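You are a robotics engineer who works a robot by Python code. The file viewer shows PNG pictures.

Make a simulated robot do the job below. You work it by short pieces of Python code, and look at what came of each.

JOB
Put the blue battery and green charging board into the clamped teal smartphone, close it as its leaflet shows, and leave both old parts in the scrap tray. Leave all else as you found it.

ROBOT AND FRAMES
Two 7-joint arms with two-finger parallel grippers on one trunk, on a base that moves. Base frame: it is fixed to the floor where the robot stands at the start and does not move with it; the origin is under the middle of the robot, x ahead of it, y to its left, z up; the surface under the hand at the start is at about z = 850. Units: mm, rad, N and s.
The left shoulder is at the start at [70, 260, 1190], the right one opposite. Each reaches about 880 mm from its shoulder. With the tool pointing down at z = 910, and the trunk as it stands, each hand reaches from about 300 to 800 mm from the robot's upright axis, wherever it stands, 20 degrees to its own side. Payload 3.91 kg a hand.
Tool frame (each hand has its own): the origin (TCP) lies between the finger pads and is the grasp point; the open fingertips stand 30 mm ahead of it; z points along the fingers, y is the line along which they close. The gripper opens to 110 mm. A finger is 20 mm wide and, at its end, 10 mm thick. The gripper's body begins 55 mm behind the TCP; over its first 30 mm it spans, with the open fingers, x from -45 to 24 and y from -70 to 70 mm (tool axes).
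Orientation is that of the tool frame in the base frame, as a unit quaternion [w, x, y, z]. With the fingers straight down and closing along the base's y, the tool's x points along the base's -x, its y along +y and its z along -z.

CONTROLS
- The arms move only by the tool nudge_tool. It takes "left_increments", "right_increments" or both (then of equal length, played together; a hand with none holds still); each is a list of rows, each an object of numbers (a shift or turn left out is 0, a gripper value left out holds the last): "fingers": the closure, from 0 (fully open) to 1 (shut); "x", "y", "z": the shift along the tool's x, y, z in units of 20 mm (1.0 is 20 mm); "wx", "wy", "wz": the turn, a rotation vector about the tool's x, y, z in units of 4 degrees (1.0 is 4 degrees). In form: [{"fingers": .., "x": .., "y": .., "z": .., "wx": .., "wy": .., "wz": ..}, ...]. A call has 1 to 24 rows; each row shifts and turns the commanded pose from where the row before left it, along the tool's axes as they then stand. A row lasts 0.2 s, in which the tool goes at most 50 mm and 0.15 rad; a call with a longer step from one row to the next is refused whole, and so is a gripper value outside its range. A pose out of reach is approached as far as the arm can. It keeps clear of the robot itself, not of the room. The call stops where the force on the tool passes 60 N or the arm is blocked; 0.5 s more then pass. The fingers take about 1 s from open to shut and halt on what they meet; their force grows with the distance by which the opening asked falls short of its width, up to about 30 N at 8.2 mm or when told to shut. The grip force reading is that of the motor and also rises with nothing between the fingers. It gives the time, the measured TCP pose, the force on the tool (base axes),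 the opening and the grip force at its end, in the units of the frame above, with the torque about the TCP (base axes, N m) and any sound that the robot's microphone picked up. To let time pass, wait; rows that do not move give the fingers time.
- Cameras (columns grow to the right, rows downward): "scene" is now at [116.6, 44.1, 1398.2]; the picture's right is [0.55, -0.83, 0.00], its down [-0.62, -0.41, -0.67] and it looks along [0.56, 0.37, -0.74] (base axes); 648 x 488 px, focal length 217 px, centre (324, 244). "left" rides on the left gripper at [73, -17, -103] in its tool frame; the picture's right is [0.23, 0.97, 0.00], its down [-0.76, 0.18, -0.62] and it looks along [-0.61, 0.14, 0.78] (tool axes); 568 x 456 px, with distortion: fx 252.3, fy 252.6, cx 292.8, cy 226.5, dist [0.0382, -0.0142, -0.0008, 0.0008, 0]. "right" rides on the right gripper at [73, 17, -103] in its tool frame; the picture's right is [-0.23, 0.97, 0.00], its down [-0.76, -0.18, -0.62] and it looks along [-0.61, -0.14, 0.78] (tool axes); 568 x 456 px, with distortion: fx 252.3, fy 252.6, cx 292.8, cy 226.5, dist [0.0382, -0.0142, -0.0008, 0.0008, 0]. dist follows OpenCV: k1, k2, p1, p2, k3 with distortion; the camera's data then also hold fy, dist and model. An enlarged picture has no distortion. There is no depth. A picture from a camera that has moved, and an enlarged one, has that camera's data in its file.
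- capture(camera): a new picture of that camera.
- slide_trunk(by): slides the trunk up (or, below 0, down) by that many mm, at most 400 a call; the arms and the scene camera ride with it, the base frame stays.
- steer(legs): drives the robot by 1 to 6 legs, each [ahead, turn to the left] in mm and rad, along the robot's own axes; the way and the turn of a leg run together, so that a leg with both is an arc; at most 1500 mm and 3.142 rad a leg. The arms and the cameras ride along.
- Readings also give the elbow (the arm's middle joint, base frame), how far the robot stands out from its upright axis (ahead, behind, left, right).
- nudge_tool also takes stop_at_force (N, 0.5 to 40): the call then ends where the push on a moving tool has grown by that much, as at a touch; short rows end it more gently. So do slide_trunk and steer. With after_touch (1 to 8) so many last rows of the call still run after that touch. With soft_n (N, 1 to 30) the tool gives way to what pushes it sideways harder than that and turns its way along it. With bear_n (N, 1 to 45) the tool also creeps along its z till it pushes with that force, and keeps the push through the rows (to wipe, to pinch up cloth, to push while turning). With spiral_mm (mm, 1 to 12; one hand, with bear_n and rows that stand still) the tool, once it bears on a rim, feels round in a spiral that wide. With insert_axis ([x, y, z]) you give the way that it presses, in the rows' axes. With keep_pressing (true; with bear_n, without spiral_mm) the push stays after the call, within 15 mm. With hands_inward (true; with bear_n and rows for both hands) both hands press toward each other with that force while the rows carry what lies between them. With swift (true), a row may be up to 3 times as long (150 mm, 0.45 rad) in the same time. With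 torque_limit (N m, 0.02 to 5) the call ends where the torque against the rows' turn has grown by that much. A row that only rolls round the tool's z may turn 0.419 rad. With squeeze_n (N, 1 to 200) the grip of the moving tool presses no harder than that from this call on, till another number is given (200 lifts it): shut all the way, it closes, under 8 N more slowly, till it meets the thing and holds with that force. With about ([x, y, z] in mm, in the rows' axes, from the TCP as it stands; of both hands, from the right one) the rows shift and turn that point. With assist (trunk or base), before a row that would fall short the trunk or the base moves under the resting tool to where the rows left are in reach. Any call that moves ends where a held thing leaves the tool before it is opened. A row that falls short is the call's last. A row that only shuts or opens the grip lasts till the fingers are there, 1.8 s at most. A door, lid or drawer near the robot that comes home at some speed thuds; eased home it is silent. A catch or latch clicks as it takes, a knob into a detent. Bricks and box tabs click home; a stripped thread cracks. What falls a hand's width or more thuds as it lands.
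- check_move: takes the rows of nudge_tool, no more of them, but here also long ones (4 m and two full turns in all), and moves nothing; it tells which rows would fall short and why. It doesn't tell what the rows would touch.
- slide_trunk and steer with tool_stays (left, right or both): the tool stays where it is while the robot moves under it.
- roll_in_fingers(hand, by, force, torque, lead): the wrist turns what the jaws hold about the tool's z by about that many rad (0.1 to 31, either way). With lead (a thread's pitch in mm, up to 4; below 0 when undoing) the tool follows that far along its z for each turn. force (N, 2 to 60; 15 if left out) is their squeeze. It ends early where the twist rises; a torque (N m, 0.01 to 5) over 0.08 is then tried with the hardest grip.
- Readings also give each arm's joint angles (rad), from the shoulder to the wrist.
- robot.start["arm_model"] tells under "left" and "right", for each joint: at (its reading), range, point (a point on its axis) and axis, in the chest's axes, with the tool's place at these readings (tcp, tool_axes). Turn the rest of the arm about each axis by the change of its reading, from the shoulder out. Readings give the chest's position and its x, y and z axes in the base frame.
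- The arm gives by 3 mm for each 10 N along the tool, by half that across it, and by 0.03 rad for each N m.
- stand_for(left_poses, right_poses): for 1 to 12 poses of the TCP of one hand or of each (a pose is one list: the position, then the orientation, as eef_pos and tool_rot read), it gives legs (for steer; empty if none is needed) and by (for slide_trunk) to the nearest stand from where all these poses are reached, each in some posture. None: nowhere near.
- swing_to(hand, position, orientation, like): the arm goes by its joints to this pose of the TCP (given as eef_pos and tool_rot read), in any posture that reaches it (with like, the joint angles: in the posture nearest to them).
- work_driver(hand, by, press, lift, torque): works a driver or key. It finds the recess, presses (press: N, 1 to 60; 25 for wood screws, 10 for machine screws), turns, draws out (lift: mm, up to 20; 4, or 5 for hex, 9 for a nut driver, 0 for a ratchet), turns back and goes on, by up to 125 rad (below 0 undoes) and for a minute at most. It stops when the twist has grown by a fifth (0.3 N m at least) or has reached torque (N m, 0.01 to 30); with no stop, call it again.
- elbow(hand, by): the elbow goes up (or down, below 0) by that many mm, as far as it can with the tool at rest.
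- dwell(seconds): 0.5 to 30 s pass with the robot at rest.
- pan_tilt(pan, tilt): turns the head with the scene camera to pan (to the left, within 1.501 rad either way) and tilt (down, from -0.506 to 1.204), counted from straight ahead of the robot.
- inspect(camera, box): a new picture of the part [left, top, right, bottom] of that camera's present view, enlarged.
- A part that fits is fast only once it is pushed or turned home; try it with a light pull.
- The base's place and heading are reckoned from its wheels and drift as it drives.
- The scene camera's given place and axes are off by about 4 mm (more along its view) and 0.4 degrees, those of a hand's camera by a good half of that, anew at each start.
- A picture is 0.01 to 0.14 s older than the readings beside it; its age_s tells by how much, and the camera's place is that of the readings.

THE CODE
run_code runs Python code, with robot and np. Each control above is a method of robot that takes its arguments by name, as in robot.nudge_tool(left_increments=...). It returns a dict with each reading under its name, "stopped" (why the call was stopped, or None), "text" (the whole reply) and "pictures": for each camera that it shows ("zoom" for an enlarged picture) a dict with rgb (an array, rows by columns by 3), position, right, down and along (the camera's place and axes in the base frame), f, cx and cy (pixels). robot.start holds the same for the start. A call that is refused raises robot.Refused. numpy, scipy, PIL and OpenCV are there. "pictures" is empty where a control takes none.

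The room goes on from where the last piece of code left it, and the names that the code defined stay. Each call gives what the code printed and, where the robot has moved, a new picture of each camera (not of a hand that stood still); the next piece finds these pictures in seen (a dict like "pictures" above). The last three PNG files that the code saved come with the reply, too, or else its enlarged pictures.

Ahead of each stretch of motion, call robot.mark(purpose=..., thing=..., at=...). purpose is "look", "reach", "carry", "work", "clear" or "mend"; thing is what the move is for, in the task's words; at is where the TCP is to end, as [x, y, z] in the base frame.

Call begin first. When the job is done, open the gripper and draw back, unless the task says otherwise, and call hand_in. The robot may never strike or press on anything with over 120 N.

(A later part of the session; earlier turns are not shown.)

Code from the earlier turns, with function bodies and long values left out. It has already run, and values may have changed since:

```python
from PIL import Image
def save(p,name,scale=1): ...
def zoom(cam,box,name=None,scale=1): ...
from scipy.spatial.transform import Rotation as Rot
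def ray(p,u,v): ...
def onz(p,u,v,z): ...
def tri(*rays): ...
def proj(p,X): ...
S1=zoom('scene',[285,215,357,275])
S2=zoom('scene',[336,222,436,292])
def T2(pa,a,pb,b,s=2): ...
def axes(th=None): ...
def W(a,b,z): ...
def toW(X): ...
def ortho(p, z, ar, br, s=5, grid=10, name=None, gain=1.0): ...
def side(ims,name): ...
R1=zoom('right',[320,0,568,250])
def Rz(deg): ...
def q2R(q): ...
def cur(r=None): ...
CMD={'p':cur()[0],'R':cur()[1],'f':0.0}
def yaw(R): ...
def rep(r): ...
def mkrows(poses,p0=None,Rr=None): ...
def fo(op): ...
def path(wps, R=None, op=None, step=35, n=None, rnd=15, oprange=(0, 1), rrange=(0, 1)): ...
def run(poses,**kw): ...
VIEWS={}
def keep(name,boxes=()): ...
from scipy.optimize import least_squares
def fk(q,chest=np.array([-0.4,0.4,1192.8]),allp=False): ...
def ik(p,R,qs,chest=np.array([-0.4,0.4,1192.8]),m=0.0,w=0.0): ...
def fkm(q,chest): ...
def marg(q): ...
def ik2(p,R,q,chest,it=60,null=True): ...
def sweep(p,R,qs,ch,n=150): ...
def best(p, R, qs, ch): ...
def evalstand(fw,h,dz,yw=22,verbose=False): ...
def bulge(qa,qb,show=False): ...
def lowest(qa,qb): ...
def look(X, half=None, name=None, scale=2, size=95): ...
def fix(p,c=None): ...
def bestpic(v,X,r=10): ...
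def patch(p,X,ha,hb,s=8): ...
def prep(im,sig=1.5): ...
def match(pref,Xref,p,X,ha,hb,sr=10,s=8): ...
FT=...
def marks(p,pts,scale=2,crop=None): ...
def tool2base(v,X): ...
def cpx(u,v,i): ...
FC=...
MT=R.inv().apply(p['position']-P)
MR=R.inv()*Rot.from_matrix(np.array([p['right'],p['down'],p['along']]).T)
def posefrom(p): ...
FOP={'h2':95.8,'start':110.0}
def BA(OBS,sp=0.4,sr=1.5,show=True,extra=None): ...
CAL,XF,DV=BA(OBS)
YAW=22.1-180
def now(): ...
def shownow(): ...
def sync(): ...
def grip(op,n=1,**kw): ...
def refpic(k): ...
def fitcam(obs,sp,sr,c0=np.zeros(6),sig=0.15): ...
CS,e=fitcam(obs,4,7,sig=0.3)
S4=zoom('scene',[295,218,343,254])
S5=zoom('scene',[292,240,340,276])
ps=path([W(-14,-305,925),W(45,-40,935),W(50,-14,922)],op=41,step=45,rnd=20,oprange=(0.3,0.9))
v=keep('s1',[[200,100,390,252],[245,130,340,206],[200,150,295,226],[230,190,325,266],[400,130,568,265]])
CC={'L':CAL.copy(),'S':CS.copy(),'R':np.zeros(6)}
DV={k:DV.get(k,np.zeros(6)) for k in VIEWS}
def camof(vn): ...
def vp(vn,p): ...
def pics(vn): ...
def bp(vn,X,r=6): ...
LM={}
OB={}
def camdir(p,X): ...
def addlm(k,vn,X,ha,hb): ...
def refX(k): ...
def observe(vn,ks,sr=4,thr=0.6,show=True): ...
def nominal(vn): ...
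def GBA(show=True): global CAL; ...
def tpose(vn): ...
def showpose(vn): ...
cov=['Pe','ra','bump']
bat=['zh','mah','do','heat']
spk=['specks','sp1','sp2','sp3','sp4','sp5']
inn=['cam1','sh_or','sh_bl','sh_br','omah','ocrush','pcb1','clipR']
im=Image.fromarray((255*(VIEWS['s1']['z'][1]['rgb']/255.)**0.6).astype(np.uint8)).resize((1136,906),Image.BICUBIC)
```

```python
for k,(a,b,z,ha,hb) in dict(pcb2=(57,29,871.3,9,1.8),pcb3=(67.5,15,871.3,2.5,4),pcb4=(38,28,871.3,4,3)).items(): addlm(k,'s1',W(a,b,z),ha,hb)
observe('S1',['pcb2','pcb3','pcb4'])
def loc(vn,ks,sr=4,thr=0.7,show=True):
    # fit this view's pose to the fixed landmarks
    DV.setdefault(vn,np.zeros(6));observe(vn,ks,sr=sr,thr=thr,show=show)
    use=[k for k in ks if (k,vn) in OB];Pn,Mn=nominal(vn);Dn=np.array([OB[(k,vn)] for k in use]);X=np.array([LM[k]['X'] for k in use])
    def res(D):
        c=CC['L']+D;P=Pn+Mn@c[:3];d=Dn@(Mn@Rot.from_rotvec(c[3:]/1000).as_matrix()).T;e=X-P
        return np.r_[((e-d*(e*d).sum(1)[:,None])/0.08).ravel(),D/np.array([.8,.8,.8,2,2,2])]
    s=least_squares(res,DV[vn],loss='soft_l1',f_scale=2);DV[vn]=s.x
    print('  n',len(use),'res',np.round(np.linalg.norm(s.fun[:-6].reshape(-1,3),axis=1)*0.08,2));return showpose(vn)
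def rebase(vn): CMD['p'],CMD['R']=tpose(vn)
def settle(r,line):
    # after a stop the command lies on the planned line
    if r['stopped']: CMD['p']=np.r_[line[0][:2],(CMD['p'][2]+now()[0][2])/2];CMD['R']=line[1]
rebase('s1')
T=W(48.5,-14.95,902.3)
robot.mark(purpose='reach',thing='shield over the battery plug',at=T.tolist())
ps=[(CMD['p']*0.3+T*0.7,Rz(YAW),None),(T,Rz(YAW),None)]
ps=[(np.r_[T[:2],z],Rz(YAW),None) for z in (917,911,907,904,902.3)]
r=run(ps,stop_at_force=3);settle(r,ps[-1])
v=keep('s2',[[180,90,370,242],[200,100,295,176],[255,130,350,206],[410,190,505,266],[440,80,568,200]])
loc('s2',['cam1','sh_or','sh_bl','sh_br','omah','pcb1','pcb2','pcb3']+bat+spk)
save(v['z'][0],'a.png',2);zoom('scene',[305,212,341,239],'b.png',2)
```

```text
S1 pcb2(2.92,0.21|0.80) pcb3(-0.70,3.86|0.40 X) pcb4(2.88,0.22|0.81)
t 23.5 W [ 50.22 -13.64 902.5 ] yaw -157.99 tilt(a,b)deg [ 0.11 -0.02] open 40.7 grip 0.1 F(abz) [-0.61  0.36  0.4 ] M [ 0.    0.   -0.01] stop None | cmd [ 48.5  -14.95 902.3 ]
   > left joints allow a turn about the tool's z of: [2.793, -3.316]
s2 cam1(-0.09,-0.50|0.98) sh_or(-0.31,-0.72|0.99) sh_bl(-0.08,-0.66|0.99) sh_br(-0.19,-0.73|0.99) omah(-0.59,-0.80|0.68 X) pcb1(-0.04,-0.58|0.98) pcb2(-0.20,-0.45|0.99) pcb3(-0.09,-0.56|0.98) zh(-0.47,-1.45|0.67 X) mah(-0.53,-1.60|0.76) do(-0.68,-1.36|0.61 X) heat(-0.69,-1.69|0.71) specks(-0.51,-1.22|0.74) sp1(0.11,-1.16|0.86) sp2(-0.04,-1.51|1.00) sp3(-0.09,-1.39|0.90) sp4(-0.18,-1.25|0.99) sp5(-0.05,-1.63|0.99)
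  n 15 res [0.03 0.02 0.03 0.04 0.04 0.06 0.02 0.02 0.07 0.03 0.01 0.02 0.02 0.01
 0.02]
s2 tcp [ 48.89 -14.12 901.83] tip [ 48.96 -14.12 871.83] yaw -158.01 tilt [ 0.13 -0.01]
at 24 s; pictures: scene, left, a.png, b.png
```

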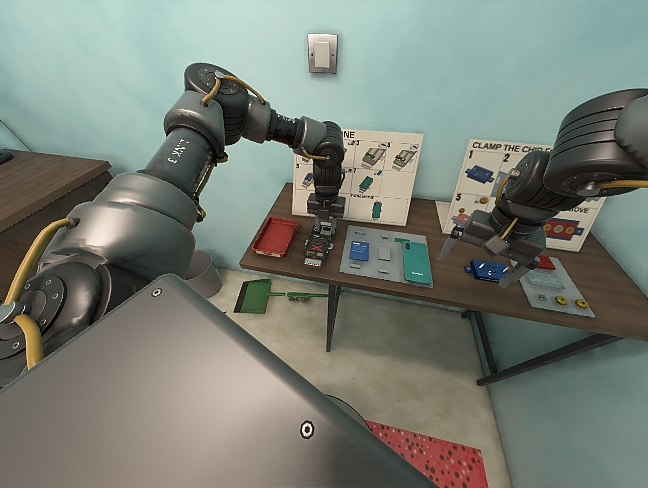

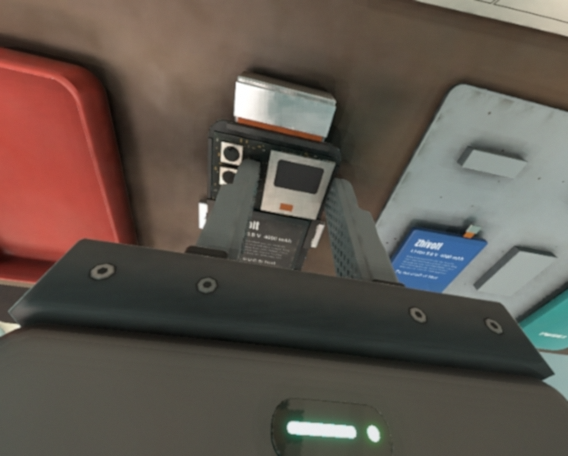

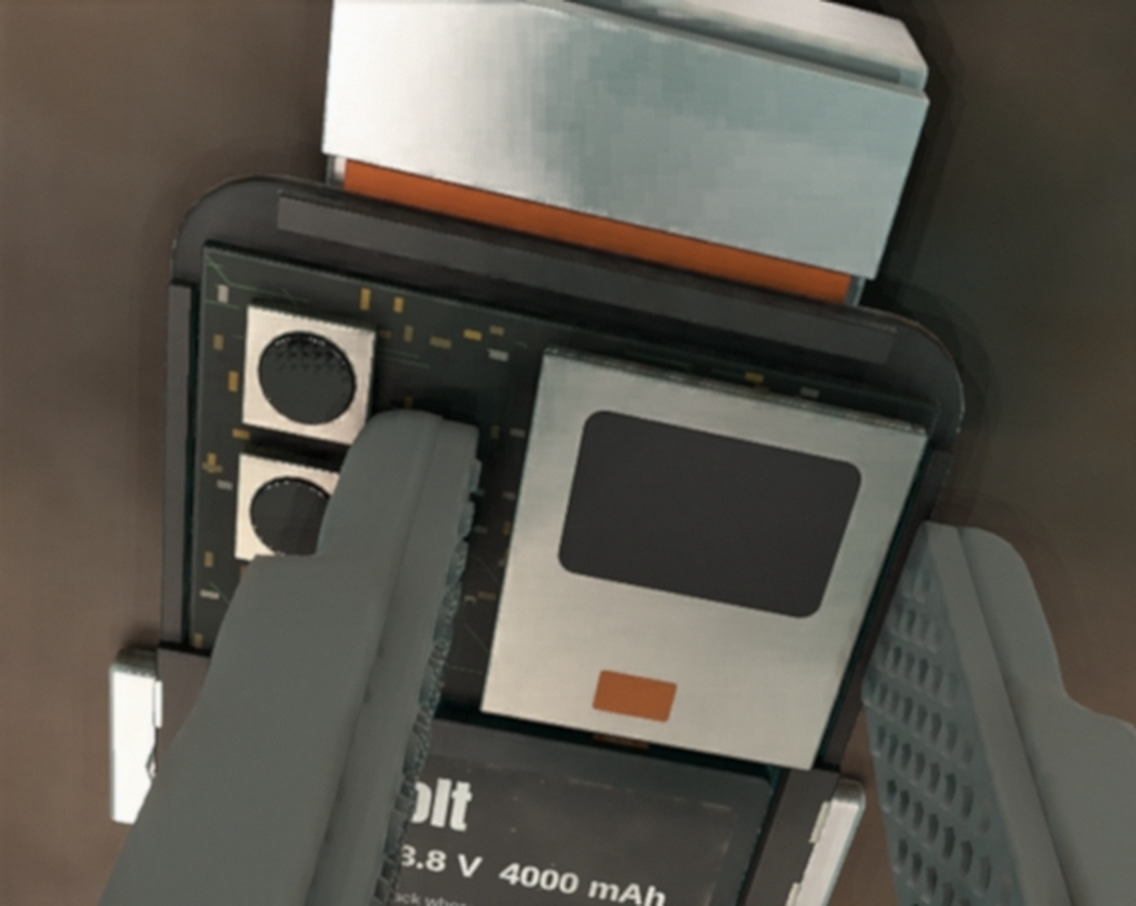

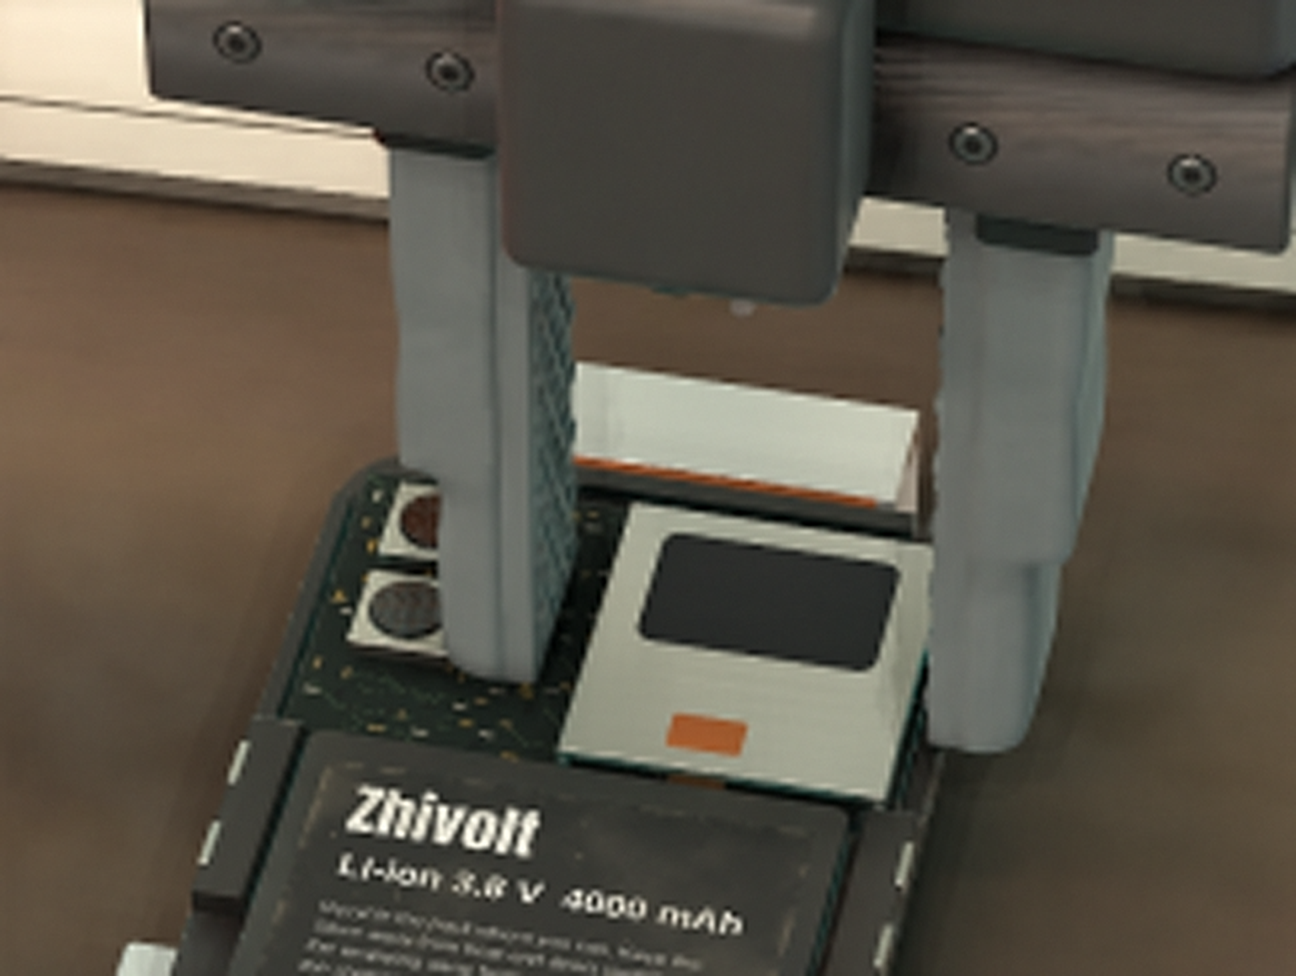

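```python
A_,B_=axes()
ps=[(CMD['p']-0.6*B_,CMD['R'],None),(CMD['p']-0.6*B_,CMD['R'],fo(20))]
r=run(ps,squeeze_n=20)
v=keep('s3',[[180,90,370,242],[200,100,295,176],[255,130,350,206],[410,190,505,266],[440,80,568,200]])
PH=['cam1','pcb1','pcb2','pcb3']
loc('s3',PH+['mah']+spk);observe('s3',['sh_or','sh_bl','sh_br'])
save(v['z'][0],'a.png',2)
```

```text
t 24.5 W [ 49.14 -14.17 902.2 ] yaw -157.63 tilt(a,b)deg [0.02 0.11] open 34.6 grip 17.1 F(abz) [-0.85 -1.82  0.2 ] M [-0.07  0.03 -0.04] stop None | cmd [ 48.5  -15.55 902.3 ]
   > left joints allow a turn about the tool's z of: [2.793, -3.316]
s3 cam1(1.05,-0.94|0.99) pcb1(1.01,-0.93|0.98) pcb2(0.96,-0.91|0.99) pcb3(0.98,-0.93|0.99) mah(0.68,-0.86|0.75) specks(0.83,-0.66|0.81) sp1(0.71,-0.98|0.86) sp2(0.60,-1.03|1.00) sp3(0.63,-0.95|0.89) sp4(0.74,-0.83|0.99) sp5(0.54,-1.12|0.99)
  n 11 res [0.04 0.04 0.07 0.01 0.06 0.08 0.01 0.   0.01 0.03 0.03]
s3 tcp [ 48.13 -15.18 901.85] tip [ 48.16 -15.12 871.85] yaw -157.66 tilt [0.05 0.13]
s3 sh_or(0.04,-0.01|0.99) sh_bl(0.04,0.01|0.99) sh_br(0.06,0.09|0.99)
at 24 s; pictures: scene, left, a.png
```

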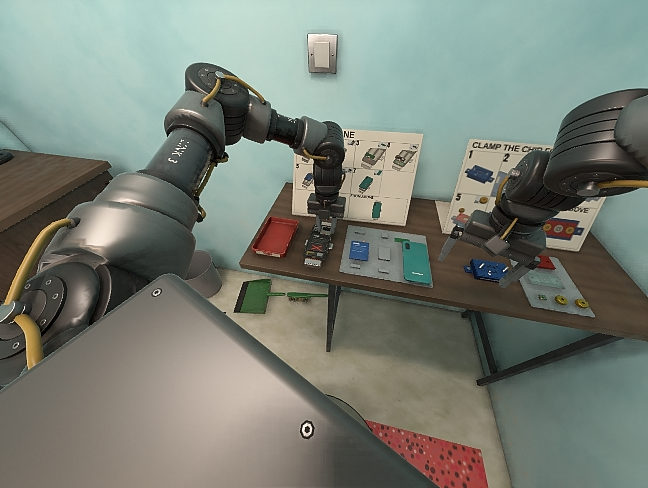

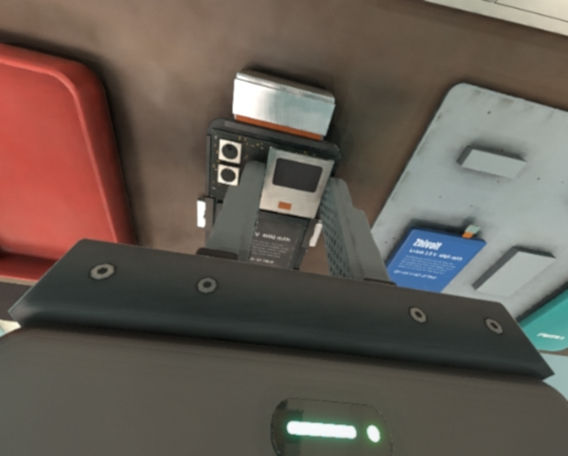

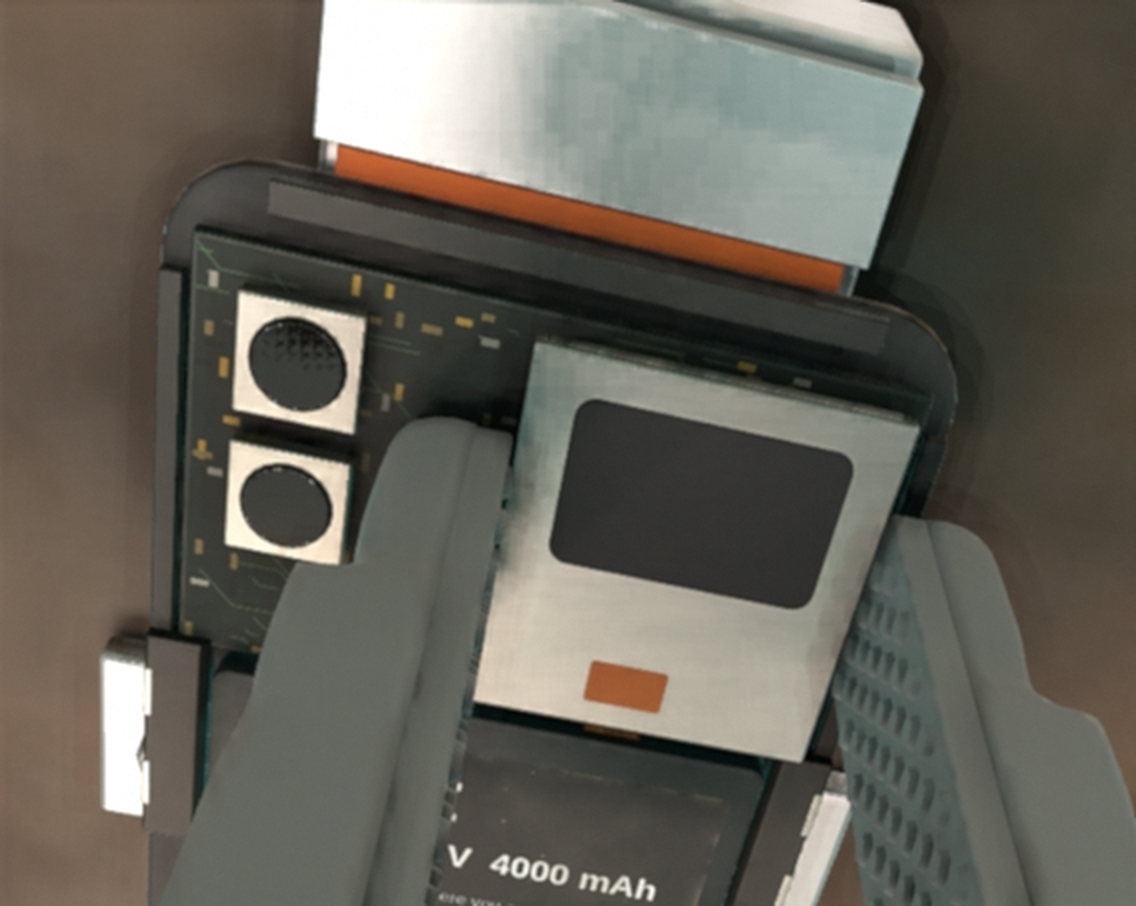

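```python
robot.mark(purpose='work',thing='shield over the battery plug',at=(CMD['p']+[0,0,20]).tolist())
ps=path([CMD['p']+[0,0,20]],n=5)
r=run(ps,stop_at_force=20);settle(r,ps[-1])
v=keep('s4',[[180,90,370,242],[200,100,295,176],[255,130,350,206],[380,190,475,266],[420,70,568,190]])
loc('s4',PH+bat+spk)
save(v['z'][0],'a.png',2);zoom('scene',[305,212,341,239],'b.png',2)
```

```text
t 25.6 W [ 48.94 -12.26 910.5 ] yaw -157.63 tilt(a,b)deg [0. 0.] open 20.5 grip 0.1 F(abz) [0.76 0.01 0.4 ] M [-0.03  0.03  0.01] stop stopped in row 4 (left hand): the held thing left the tool; the commanded pose is now the measured one | cmd [ 48.94 -12.26 910.5 ]
   > left joints allow a turn about the tool's z of: [2.793, -3.316]
   > stopped in row 4 (left hand): the held thing left the tool; the commanded pose is now the measured one
s4 cam1(-0.14,-0.09|1.00) pcb1(-0.11,-0.12|0.99) pcb2(-0.18,-0.06|0.99) pcb3(-0.14,-0.10|0.99) zh(-0.05,-0.37|1.00) mah(-0.04,-0.41|0.96) do(0.02,-0.30|0.65 X) heat(-0.12,-0.51|0.72) specks(-0.09,-0.33|0.80) sp1(0.10,-0.39|0.87) sp2(0.08,-0.48|0.99) sp3(0.03,-0.43|0.89) sp4(-0.08,-0.48|0.77) sp5(0.08,-0.53|0.99)
  n 13 res [0.01 0.01 0.03 0.01 0.04 0.04 0.04 0.04 0.02 0.01 0.01 0.08 0.01]
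s4 tcp [ 48.75 -14.04 908.42] tip [ 48.77 -14.04 878.42] yaw -157.63 tilt [ 0.03 -0.  ]
at 26 s; pictures: scene, left, a.png, b.png
```

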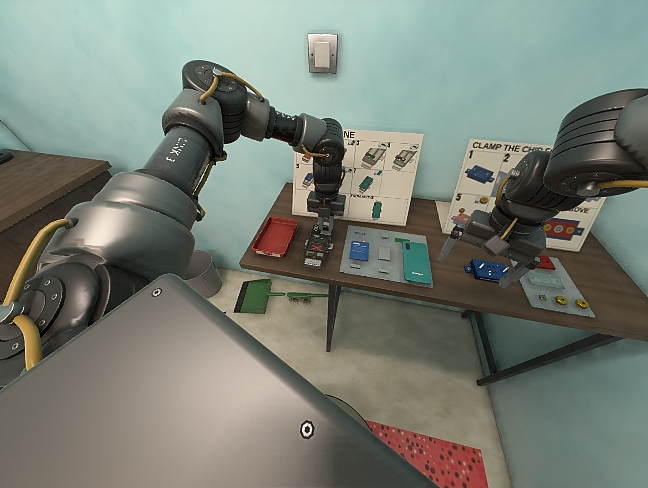

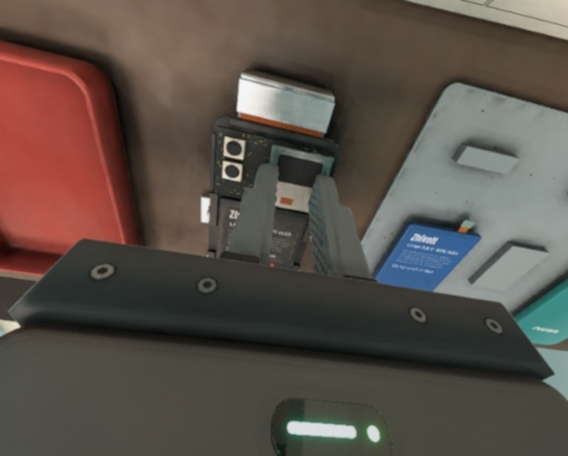

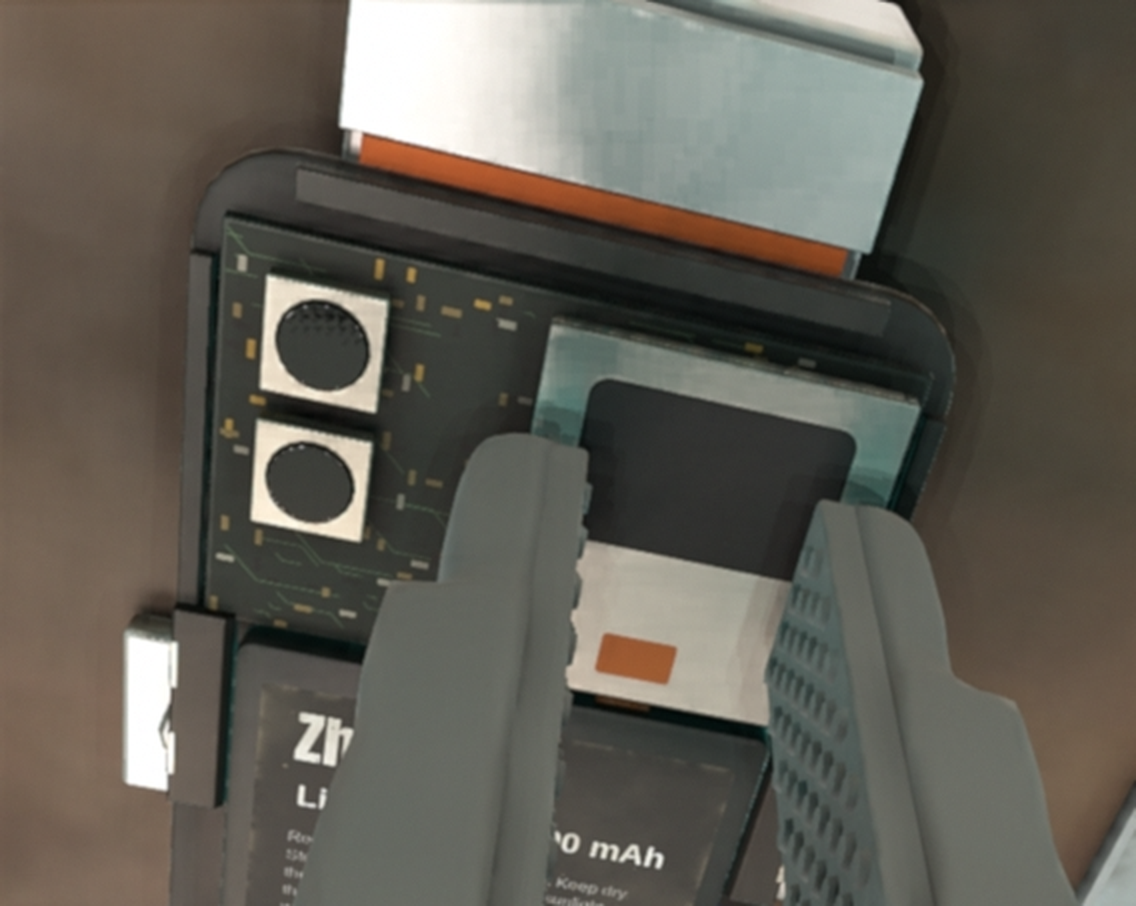

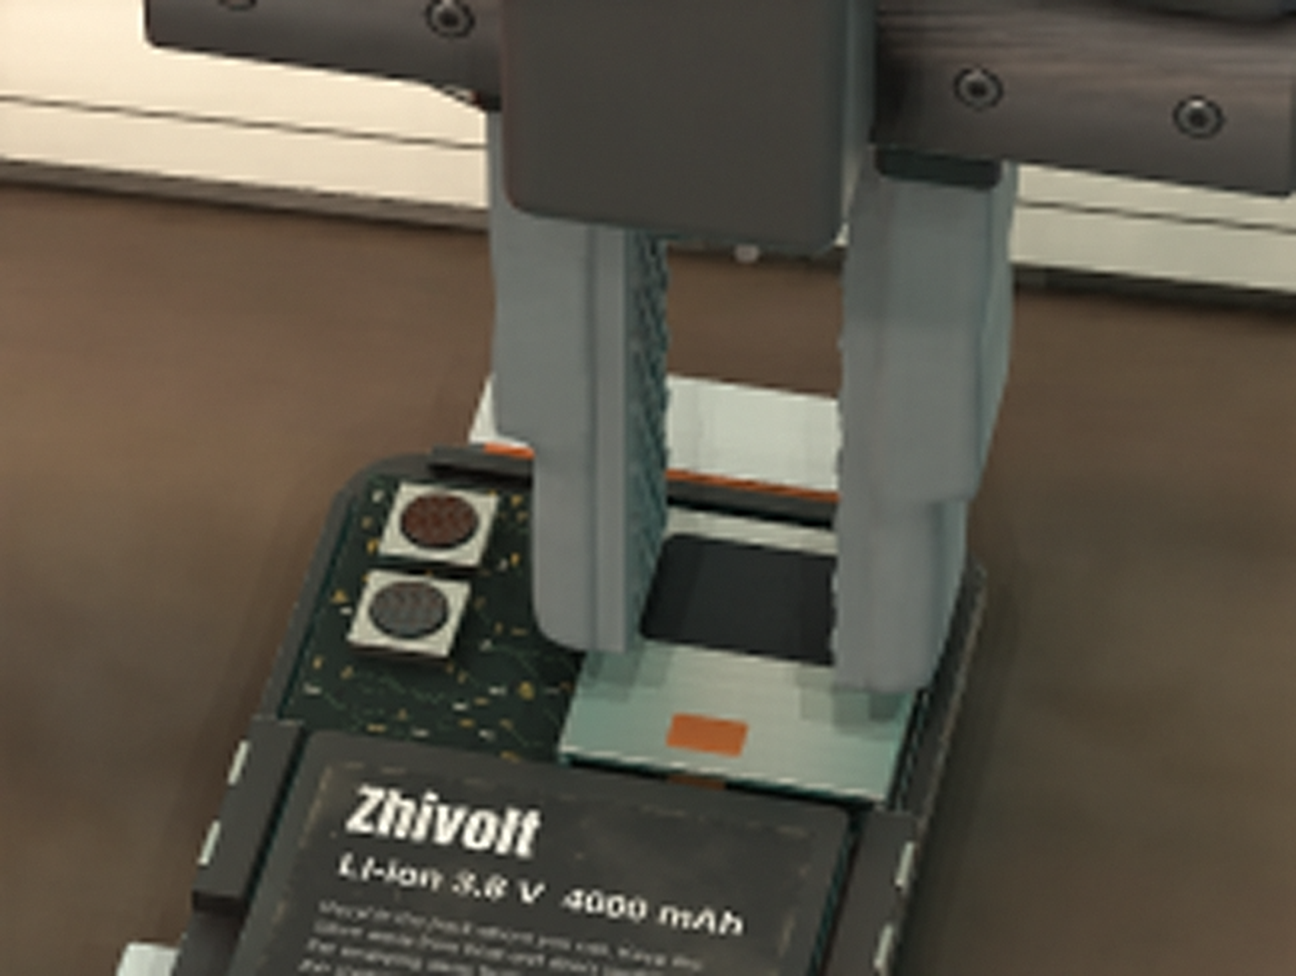

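```python
YAW=-157.75
rebase('s4');CMD['f']=fo(20)
T=W(48.5,-15.0,900.3)
robot.mark(purpose='mend',thing='shield over the battery plug',at=W(48.5,-15,901.3).tolist())
r=run([(np.r_[T[:2],908.4],Rz(YAW),fo(40))]+[(np.r_[T[:2],908.4],Rz(YAW),fo(40))],squeeze_n=200)
ps=[(np.r_[T[:2],z],Rz(YAW),None) for z in (905,903,902,901.4,900.8,900.2,899.6)]
r=run(ps,stop_at_force=2.5);settle(r,ps[-1])
v=keep('s5',[[180,90,370,242],[200,100,295,176],[255,130,350,206],[410,190,505,266],[440,80,568,200]])
loc('s5',PH+['mah']+spk);observe('s5',['sh_or','sh_bl','sh_br'])
save(v['z'][0],'a.png',2)
```

```text
t 26.1 W [ 49.04 -14.67 909.2 ] yaw -157.63 tilt(a,b)deg [0. 0.] open 40.9 grip 0.1 F(abz) [-0.89  0.47 -0.4 ] M [-0.01 -0.02 -0.02] stop None | cmd [ 48.5 -15.  908.4]
   > left joints allow a turn about the tool's z of: [2.793, -3.316]
t 28.0 W [ 48.09 -15.15 901.7 ] yaw -157.63 tilt(a,b)deg [0. 0.] open 40.9 grip 0.1 F(abz) [-0.44  0.5   0.8 ] M [0.05 0.05 0.  ] stop stopped in row 7 (left hand): the force on the tool changed by as much as was asked; the commanded pose now lies on the row's line, as far along as the tool got | cmd [ 48.09 -15.15 901.7 ]
   > left joints allow a turn about the tool's z of: [2.793, -3.316]
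   > stopped in row 7 (left hand): the force on the tool changed by as much as was asked; the commanded pose now lies on the row's line, as far along as the tool got
s5 cam1(0.12,-1.31|0.99) pcb1(0.15,-1.34|0.99) pcb2(-0.01,-1.23|0.99) pcb3(0.11,-1.33|0.99) mah(-0.12,-1.79|0.77) specks(-0.09,-1.63|0.73) sp1(0.18,-1.61|0.86) sp2(0.09,-1.73|1.00) sp3(0.07,-1.67|0.89) sp4(0.05,-1.59|0.99) sp5(0.08,-1.80|0.98)
  n 11 res [0.03 0.04 0.09 0.02 0.03 0.03 0.01 0.01 0.02 0.03 0.02]
s5 tcp [ 47.75 -15.42 901.05] tip [ 47.77 -15.42 871.05] yaw -157.65 tilt [ 0.04 -0.01]
s5 sh_or(0.02,-0.01|0.99) sh_bl(0.04,-0.03|0.99) sh_br(0.06,0.06|0.99)
at 28 s; pictures: scene, left, a.png
```

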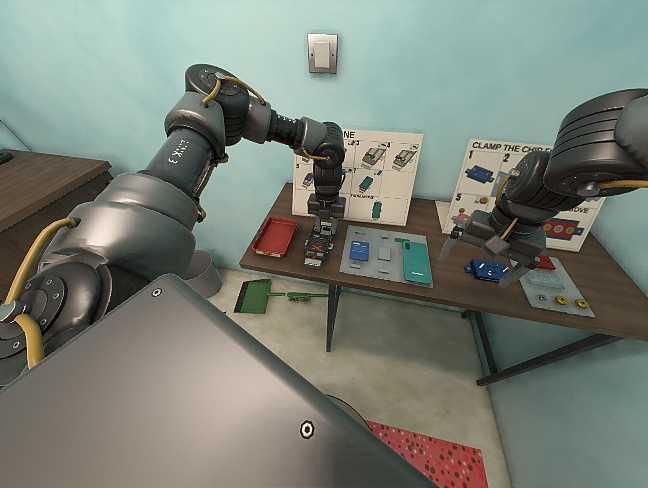

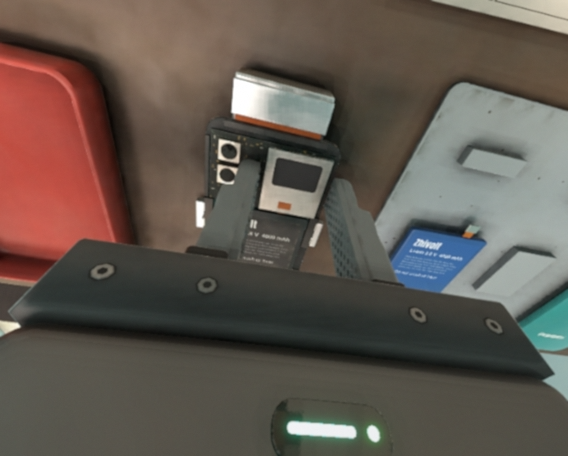

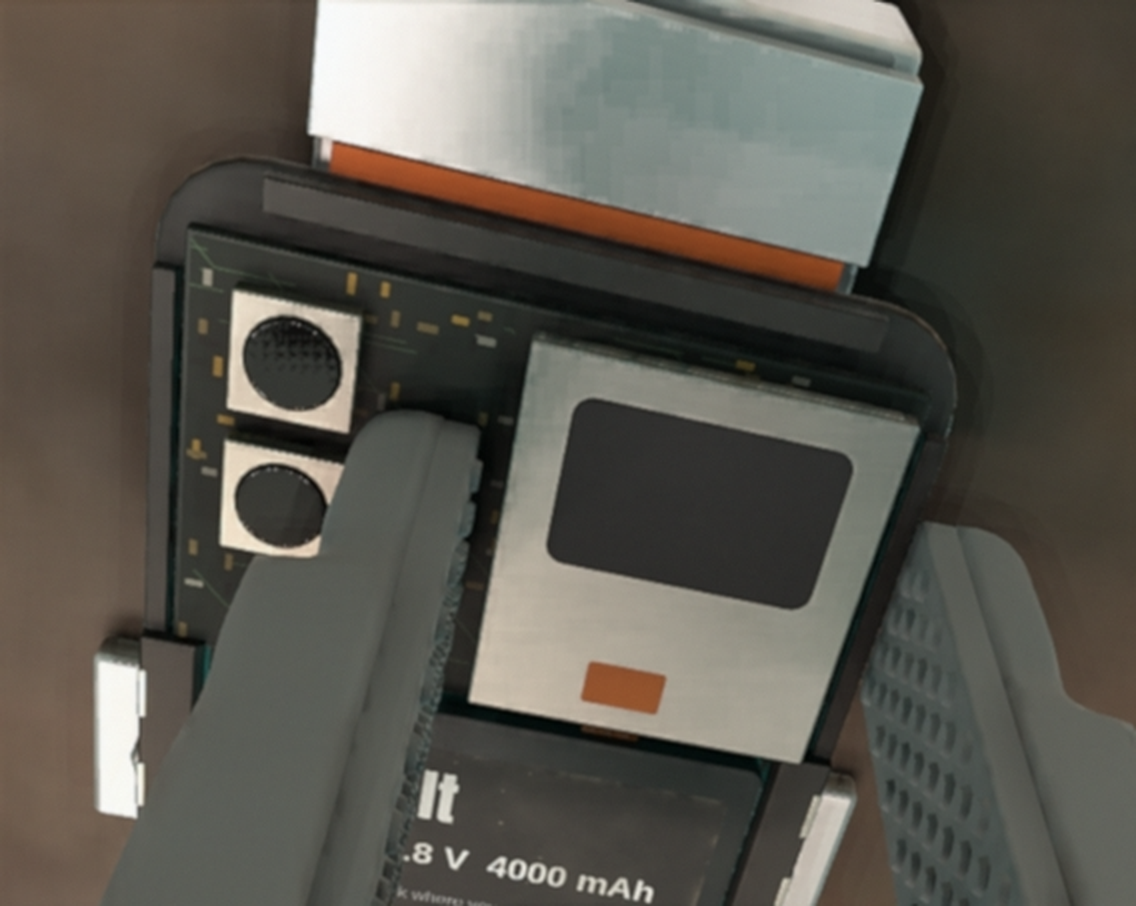

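```python
rebase('s5')
T=W(48.0,-15.1,901.4)
r=run([(T,CMD['R'],None),(T,CMD['R'],1.0)])
v=keep('s6',[[180,90,370,242],[200,100,295,176],[255,130,350,206],[410,190,505,266],[440,80,568,200]])
loc('s6',PH+['mah']+spk);observe('s6',['sh_or','sh_bl','sh_br'])
save(v['z'][2],'a.png',2)
```

```text
t 28.7 W [ 48.2  -14.87 901.7 ] yaw -157.63 tilt(a,b)deg [0. 0.] open 34.1 grip 29.8 F(abz) [-0.63  0.58  1.1 ] M [-0.01  0.01 -0.01] stop None | cmd [ 48.  -15.1 901.4]
   > left joints allow a turn about the tool's z of: [2.793, -3.316]
s6 cam1(0.14,-1.39|0.99) pcb1(0.16,-1.42|0.98) pcb2(0.01,-1.31|0.99) pcb3(0.12,-1.41|0.99) mah(-0.08,-1.95|0.76) specks(-0.12,-1.62|0.82) sp1(0.19,-1.70|0.86) sp2(0.11,-1.83|0.99) sp3(0.08,-1.76|0.90) sp4(0.07,-1.68|0.98) sp5(0.09,-1.89|0.99)
  n 11 res [0.04 0.05 0.08 0.02 0.09 0.08 0.02 0.01 0.02 0.03 0.02]
s6 tcp [ 47.88 -15.16 901.05] tip [ 47.9  -15.15 871.05] yaw -157.66 tilt [0.03 0.01]
s6 sh_or(0.01,-0.04|0.99) sh_bl(0.04,-0.02|0.99) sh_br(0.06,0.05|0.99)
at 29 s; pictures: scene, left, a.png
```

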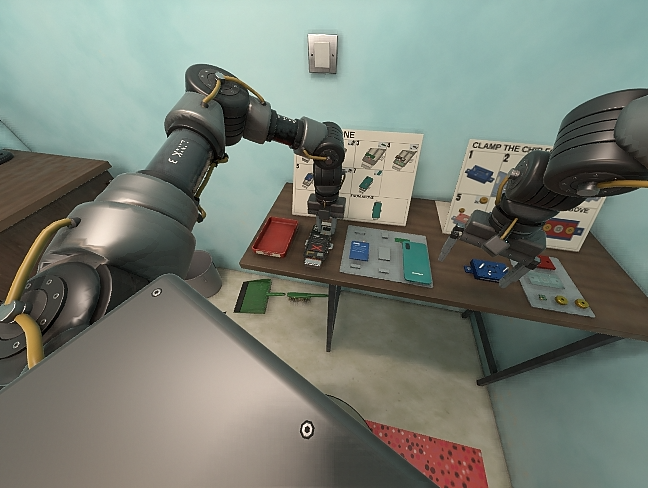

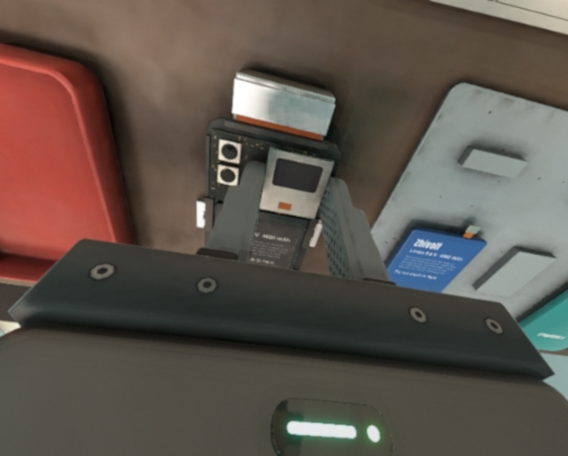

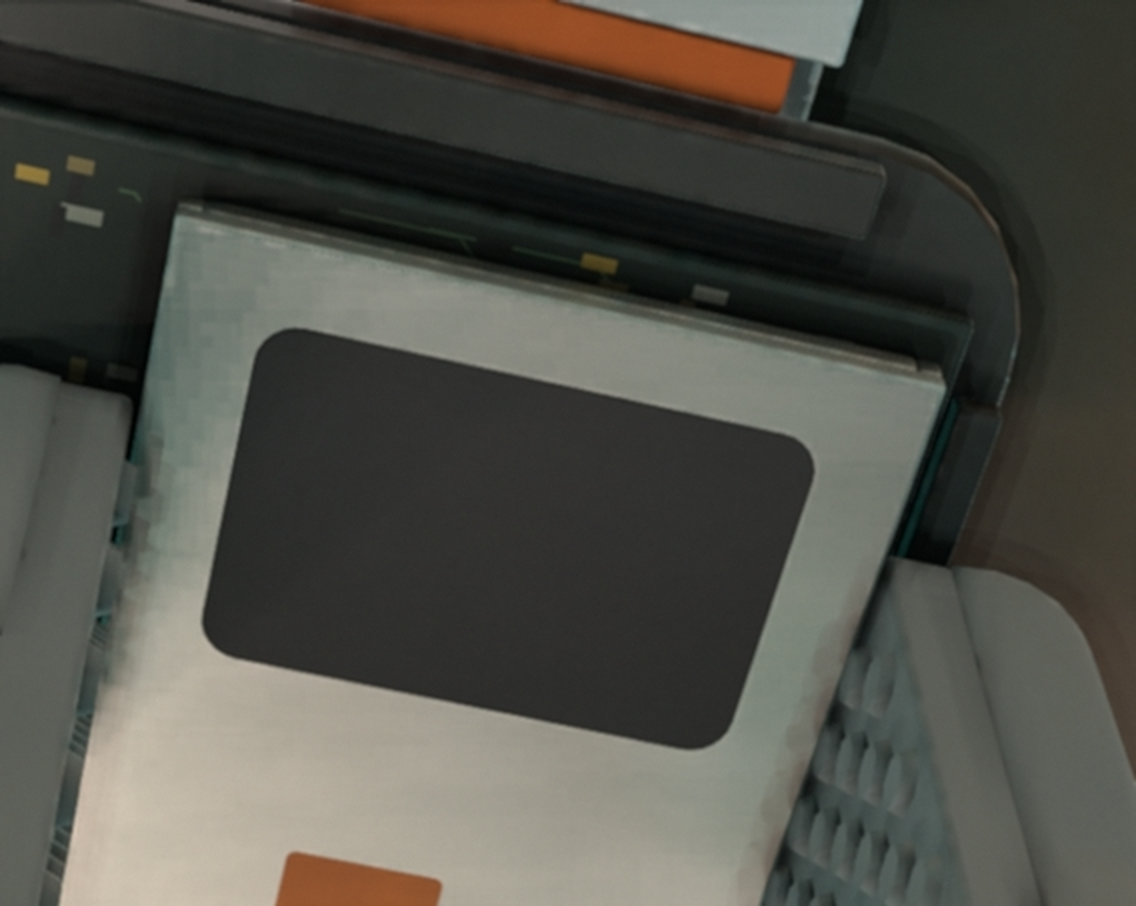

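```python
robot.mark(purpose='work',thing='shield over the battery plug',at=(CMD['p']+[0,0,20]).tolist())
ps=[(CMD['p']+[0,0,dz],CMD['R'],None) for dz in (2,4,6,8,11,15,20)]
r=run(ps,stop_at_force=24);settle(r,ps[-1])
v=keep('s7',[[180,90,370,242],[200,100,295,176],[255,130,350,206],[380,190,475,266],[420,70,568,190]])
loc('s7',PH+bat+spk)
save(v['z'][0],'a.png',2);zoom('scene',[305,212,341,239],'b.png',2)
```

```text
t 30.6 W [ 47.86 -13.87 922.4 ] yaw -157.63 tilt(a,b)deg [0. 0.] open 34.0 grip 29.9 F(abz) [-0.41 -0.48  1.  ] M [-0.02 -0.01 -0.01] stop None | cmd [ 48.  -15.1 921.4]
   > left joints allow a turn about the tool's z of: [2.793, -3.316]
   > heard: pop
s7 cam1(-0.74,0.79|0.99) pcb1(-0.77,0.84|0.99) pcb2(-0.70,0.78|1.00) pcb3(-0.75,0.82|0.99) zh(-0.60,1.46|0.99) mah(-0.55,1.54|0.96) do(-0.48,1.44|0.96) heat(-0.43,1.53|0.97) specks(-0.71,1.26|0.76) sp1(-0.96,1.37|0.87) sp2(-0.85,1.64|1.00) sp3(-0.84,1.53|0.89) sp4(-0.75,1.41|1.00) sp5(-0.87,1.71|0.99)
  n 14 res [0.01 0.01 0.02 0.01 0.03 0.01 0.02 0.04 0.1  0.01 0.02 0.01 0.03 0.02]
s7 tcp [ 47.53 -14.4  922.07] tip [ 47.55 -14.42 892.07] yaw -157.62 tilt [ 0.03 -0.05]
at 31 s; pictures: scene, left, a.png, b.png
```

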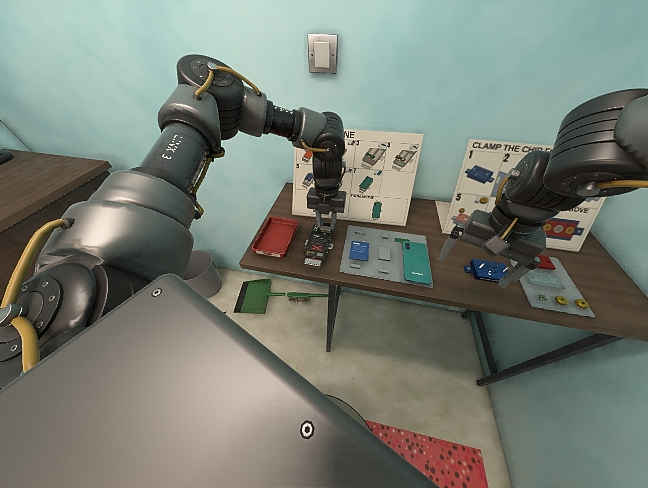

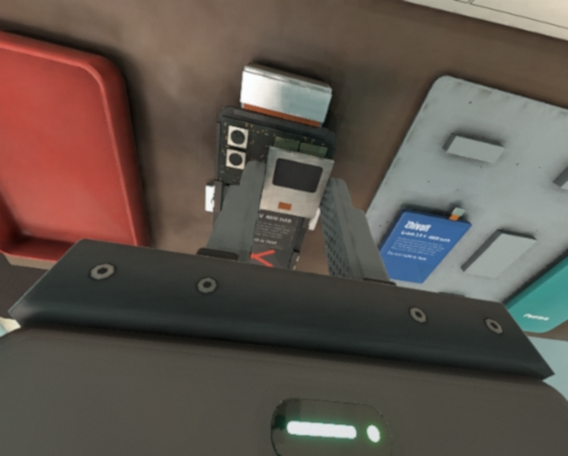

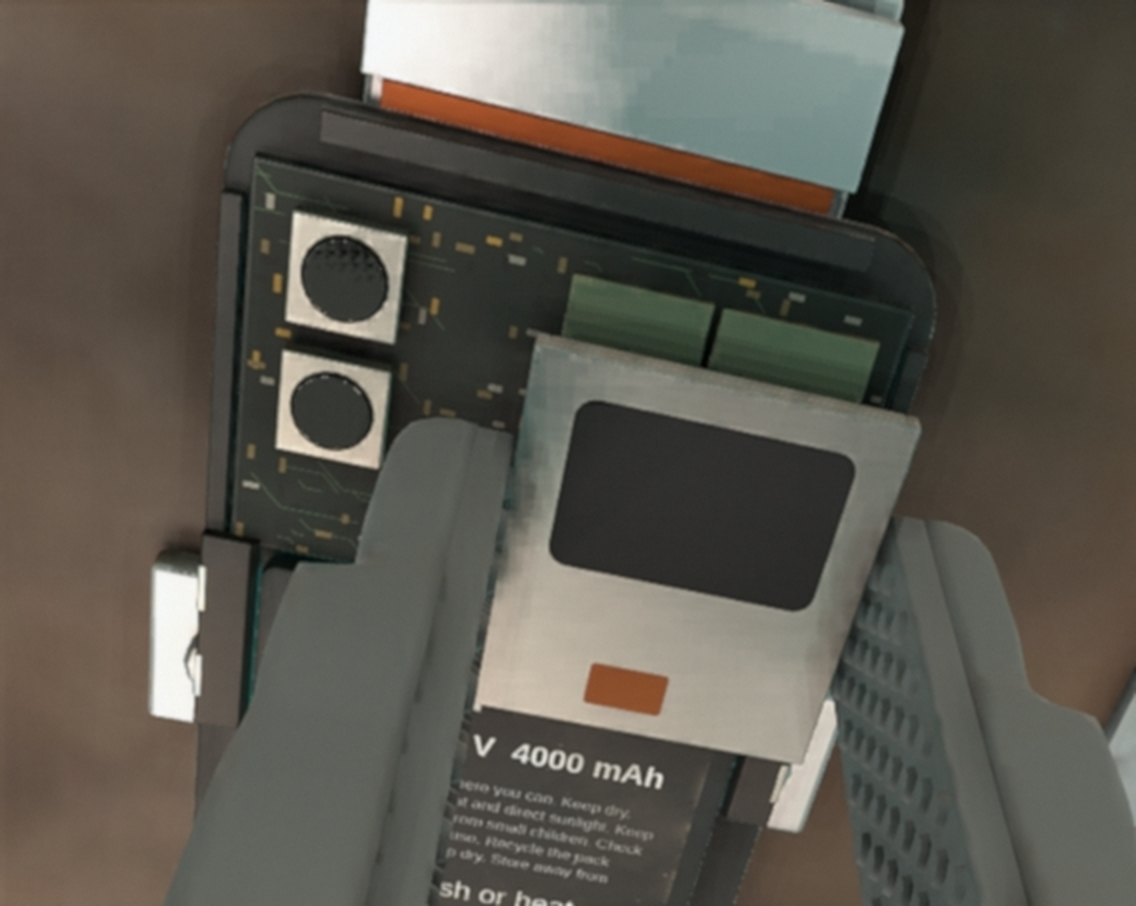

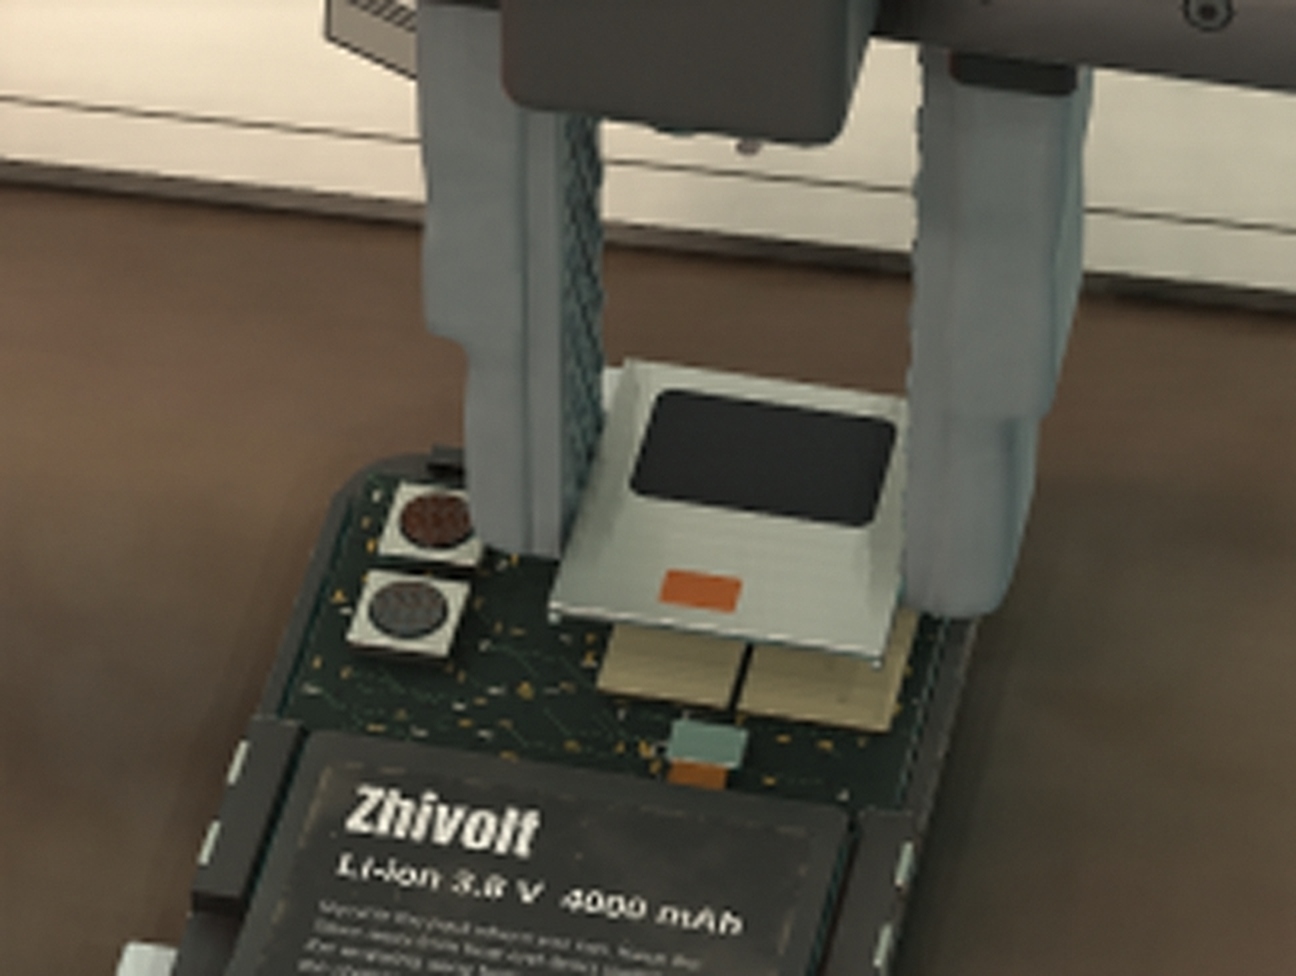

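```python
rebase('s7')
T=W(81.3,-209.5,900)
robot.mark(purpose='carry',thing='shield over the battery plug',at=W(81.3,-209.5,889.5).tolist())
ps=path([W(79,-190,921),T],Rz(YAW),step=45,rnd=18)
print(robot.check_move(left_increments=mkrows(ps))['text'])
r=run(ps)
v=keep('s8',[[200,60,390,212],[30,90,190,230],[100,170,240,270],[340,130,480,250],[360,150,455,226]])
loc('s8',bat+spk)
side([ortho(vp('s8',v['z'][0]),861.6,(55,115),(-245,-180),s=8,grid=5),ortho(bp('h2',W(82,-208,861.6),6),861.6,(55,115),(-245,-180),s=8,grid=5)],'a.png')
ortho(vp('s8',v['z'][3]),854,(50,100),(-305,-235),s=12,grid=5,name='b.png')
zoom('scene',[285,215,357,275],'c.png',2)
VIEWS['S2']=dict(full=zoom('scene',[295,218,343,254]),cam='S');VIEWS['S2']['z']=[VIEWS['S2']['full'],zoom('scene',[292,240,340,276]),zoom('scene',[340,228,388,268])]
```

```text
every row is in reach
t 32.5 W [  83.98 -208.24  901.4 ] yaw -157.63 tilt(a,b)deg [0. 0.] open 34.0 grip 30.5 F(abz) [-0.   -0.54  0.4 ] M [0.02 0.08 0.  ] stop None | cmd [  81.3 -209.5  900. ]
   > left joints allow a turn about the tool's z of: [2.967, -3.491]
s8 zh(1.57,-0.89|0.99) mah(1.53,-0.85|0.95) do(1.64,-2.76|0.25 X) heat(0.05,-1.52|0.20 X) specks(-0.34,0.10|0.29 X) sp1(-2.14,-0.40|0.62 X) sp2(1.54,-0.86|0.99) sp3(1.47,-0.95|0.59 X) sp4(1.56,-0.95|0.99) sp5(4.00,-1.75|0.38 X)
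  n 4 res [0.01 0.04 0.04 0.04]
s8 tcp [  82.54 -208.44  899.68] tip [  82.52 -208.46  869.68] yaw -157.65 tilt [-0.04 -0.04]
at 33 s; pictures: scene, left, a.png, b.png, c.png
```

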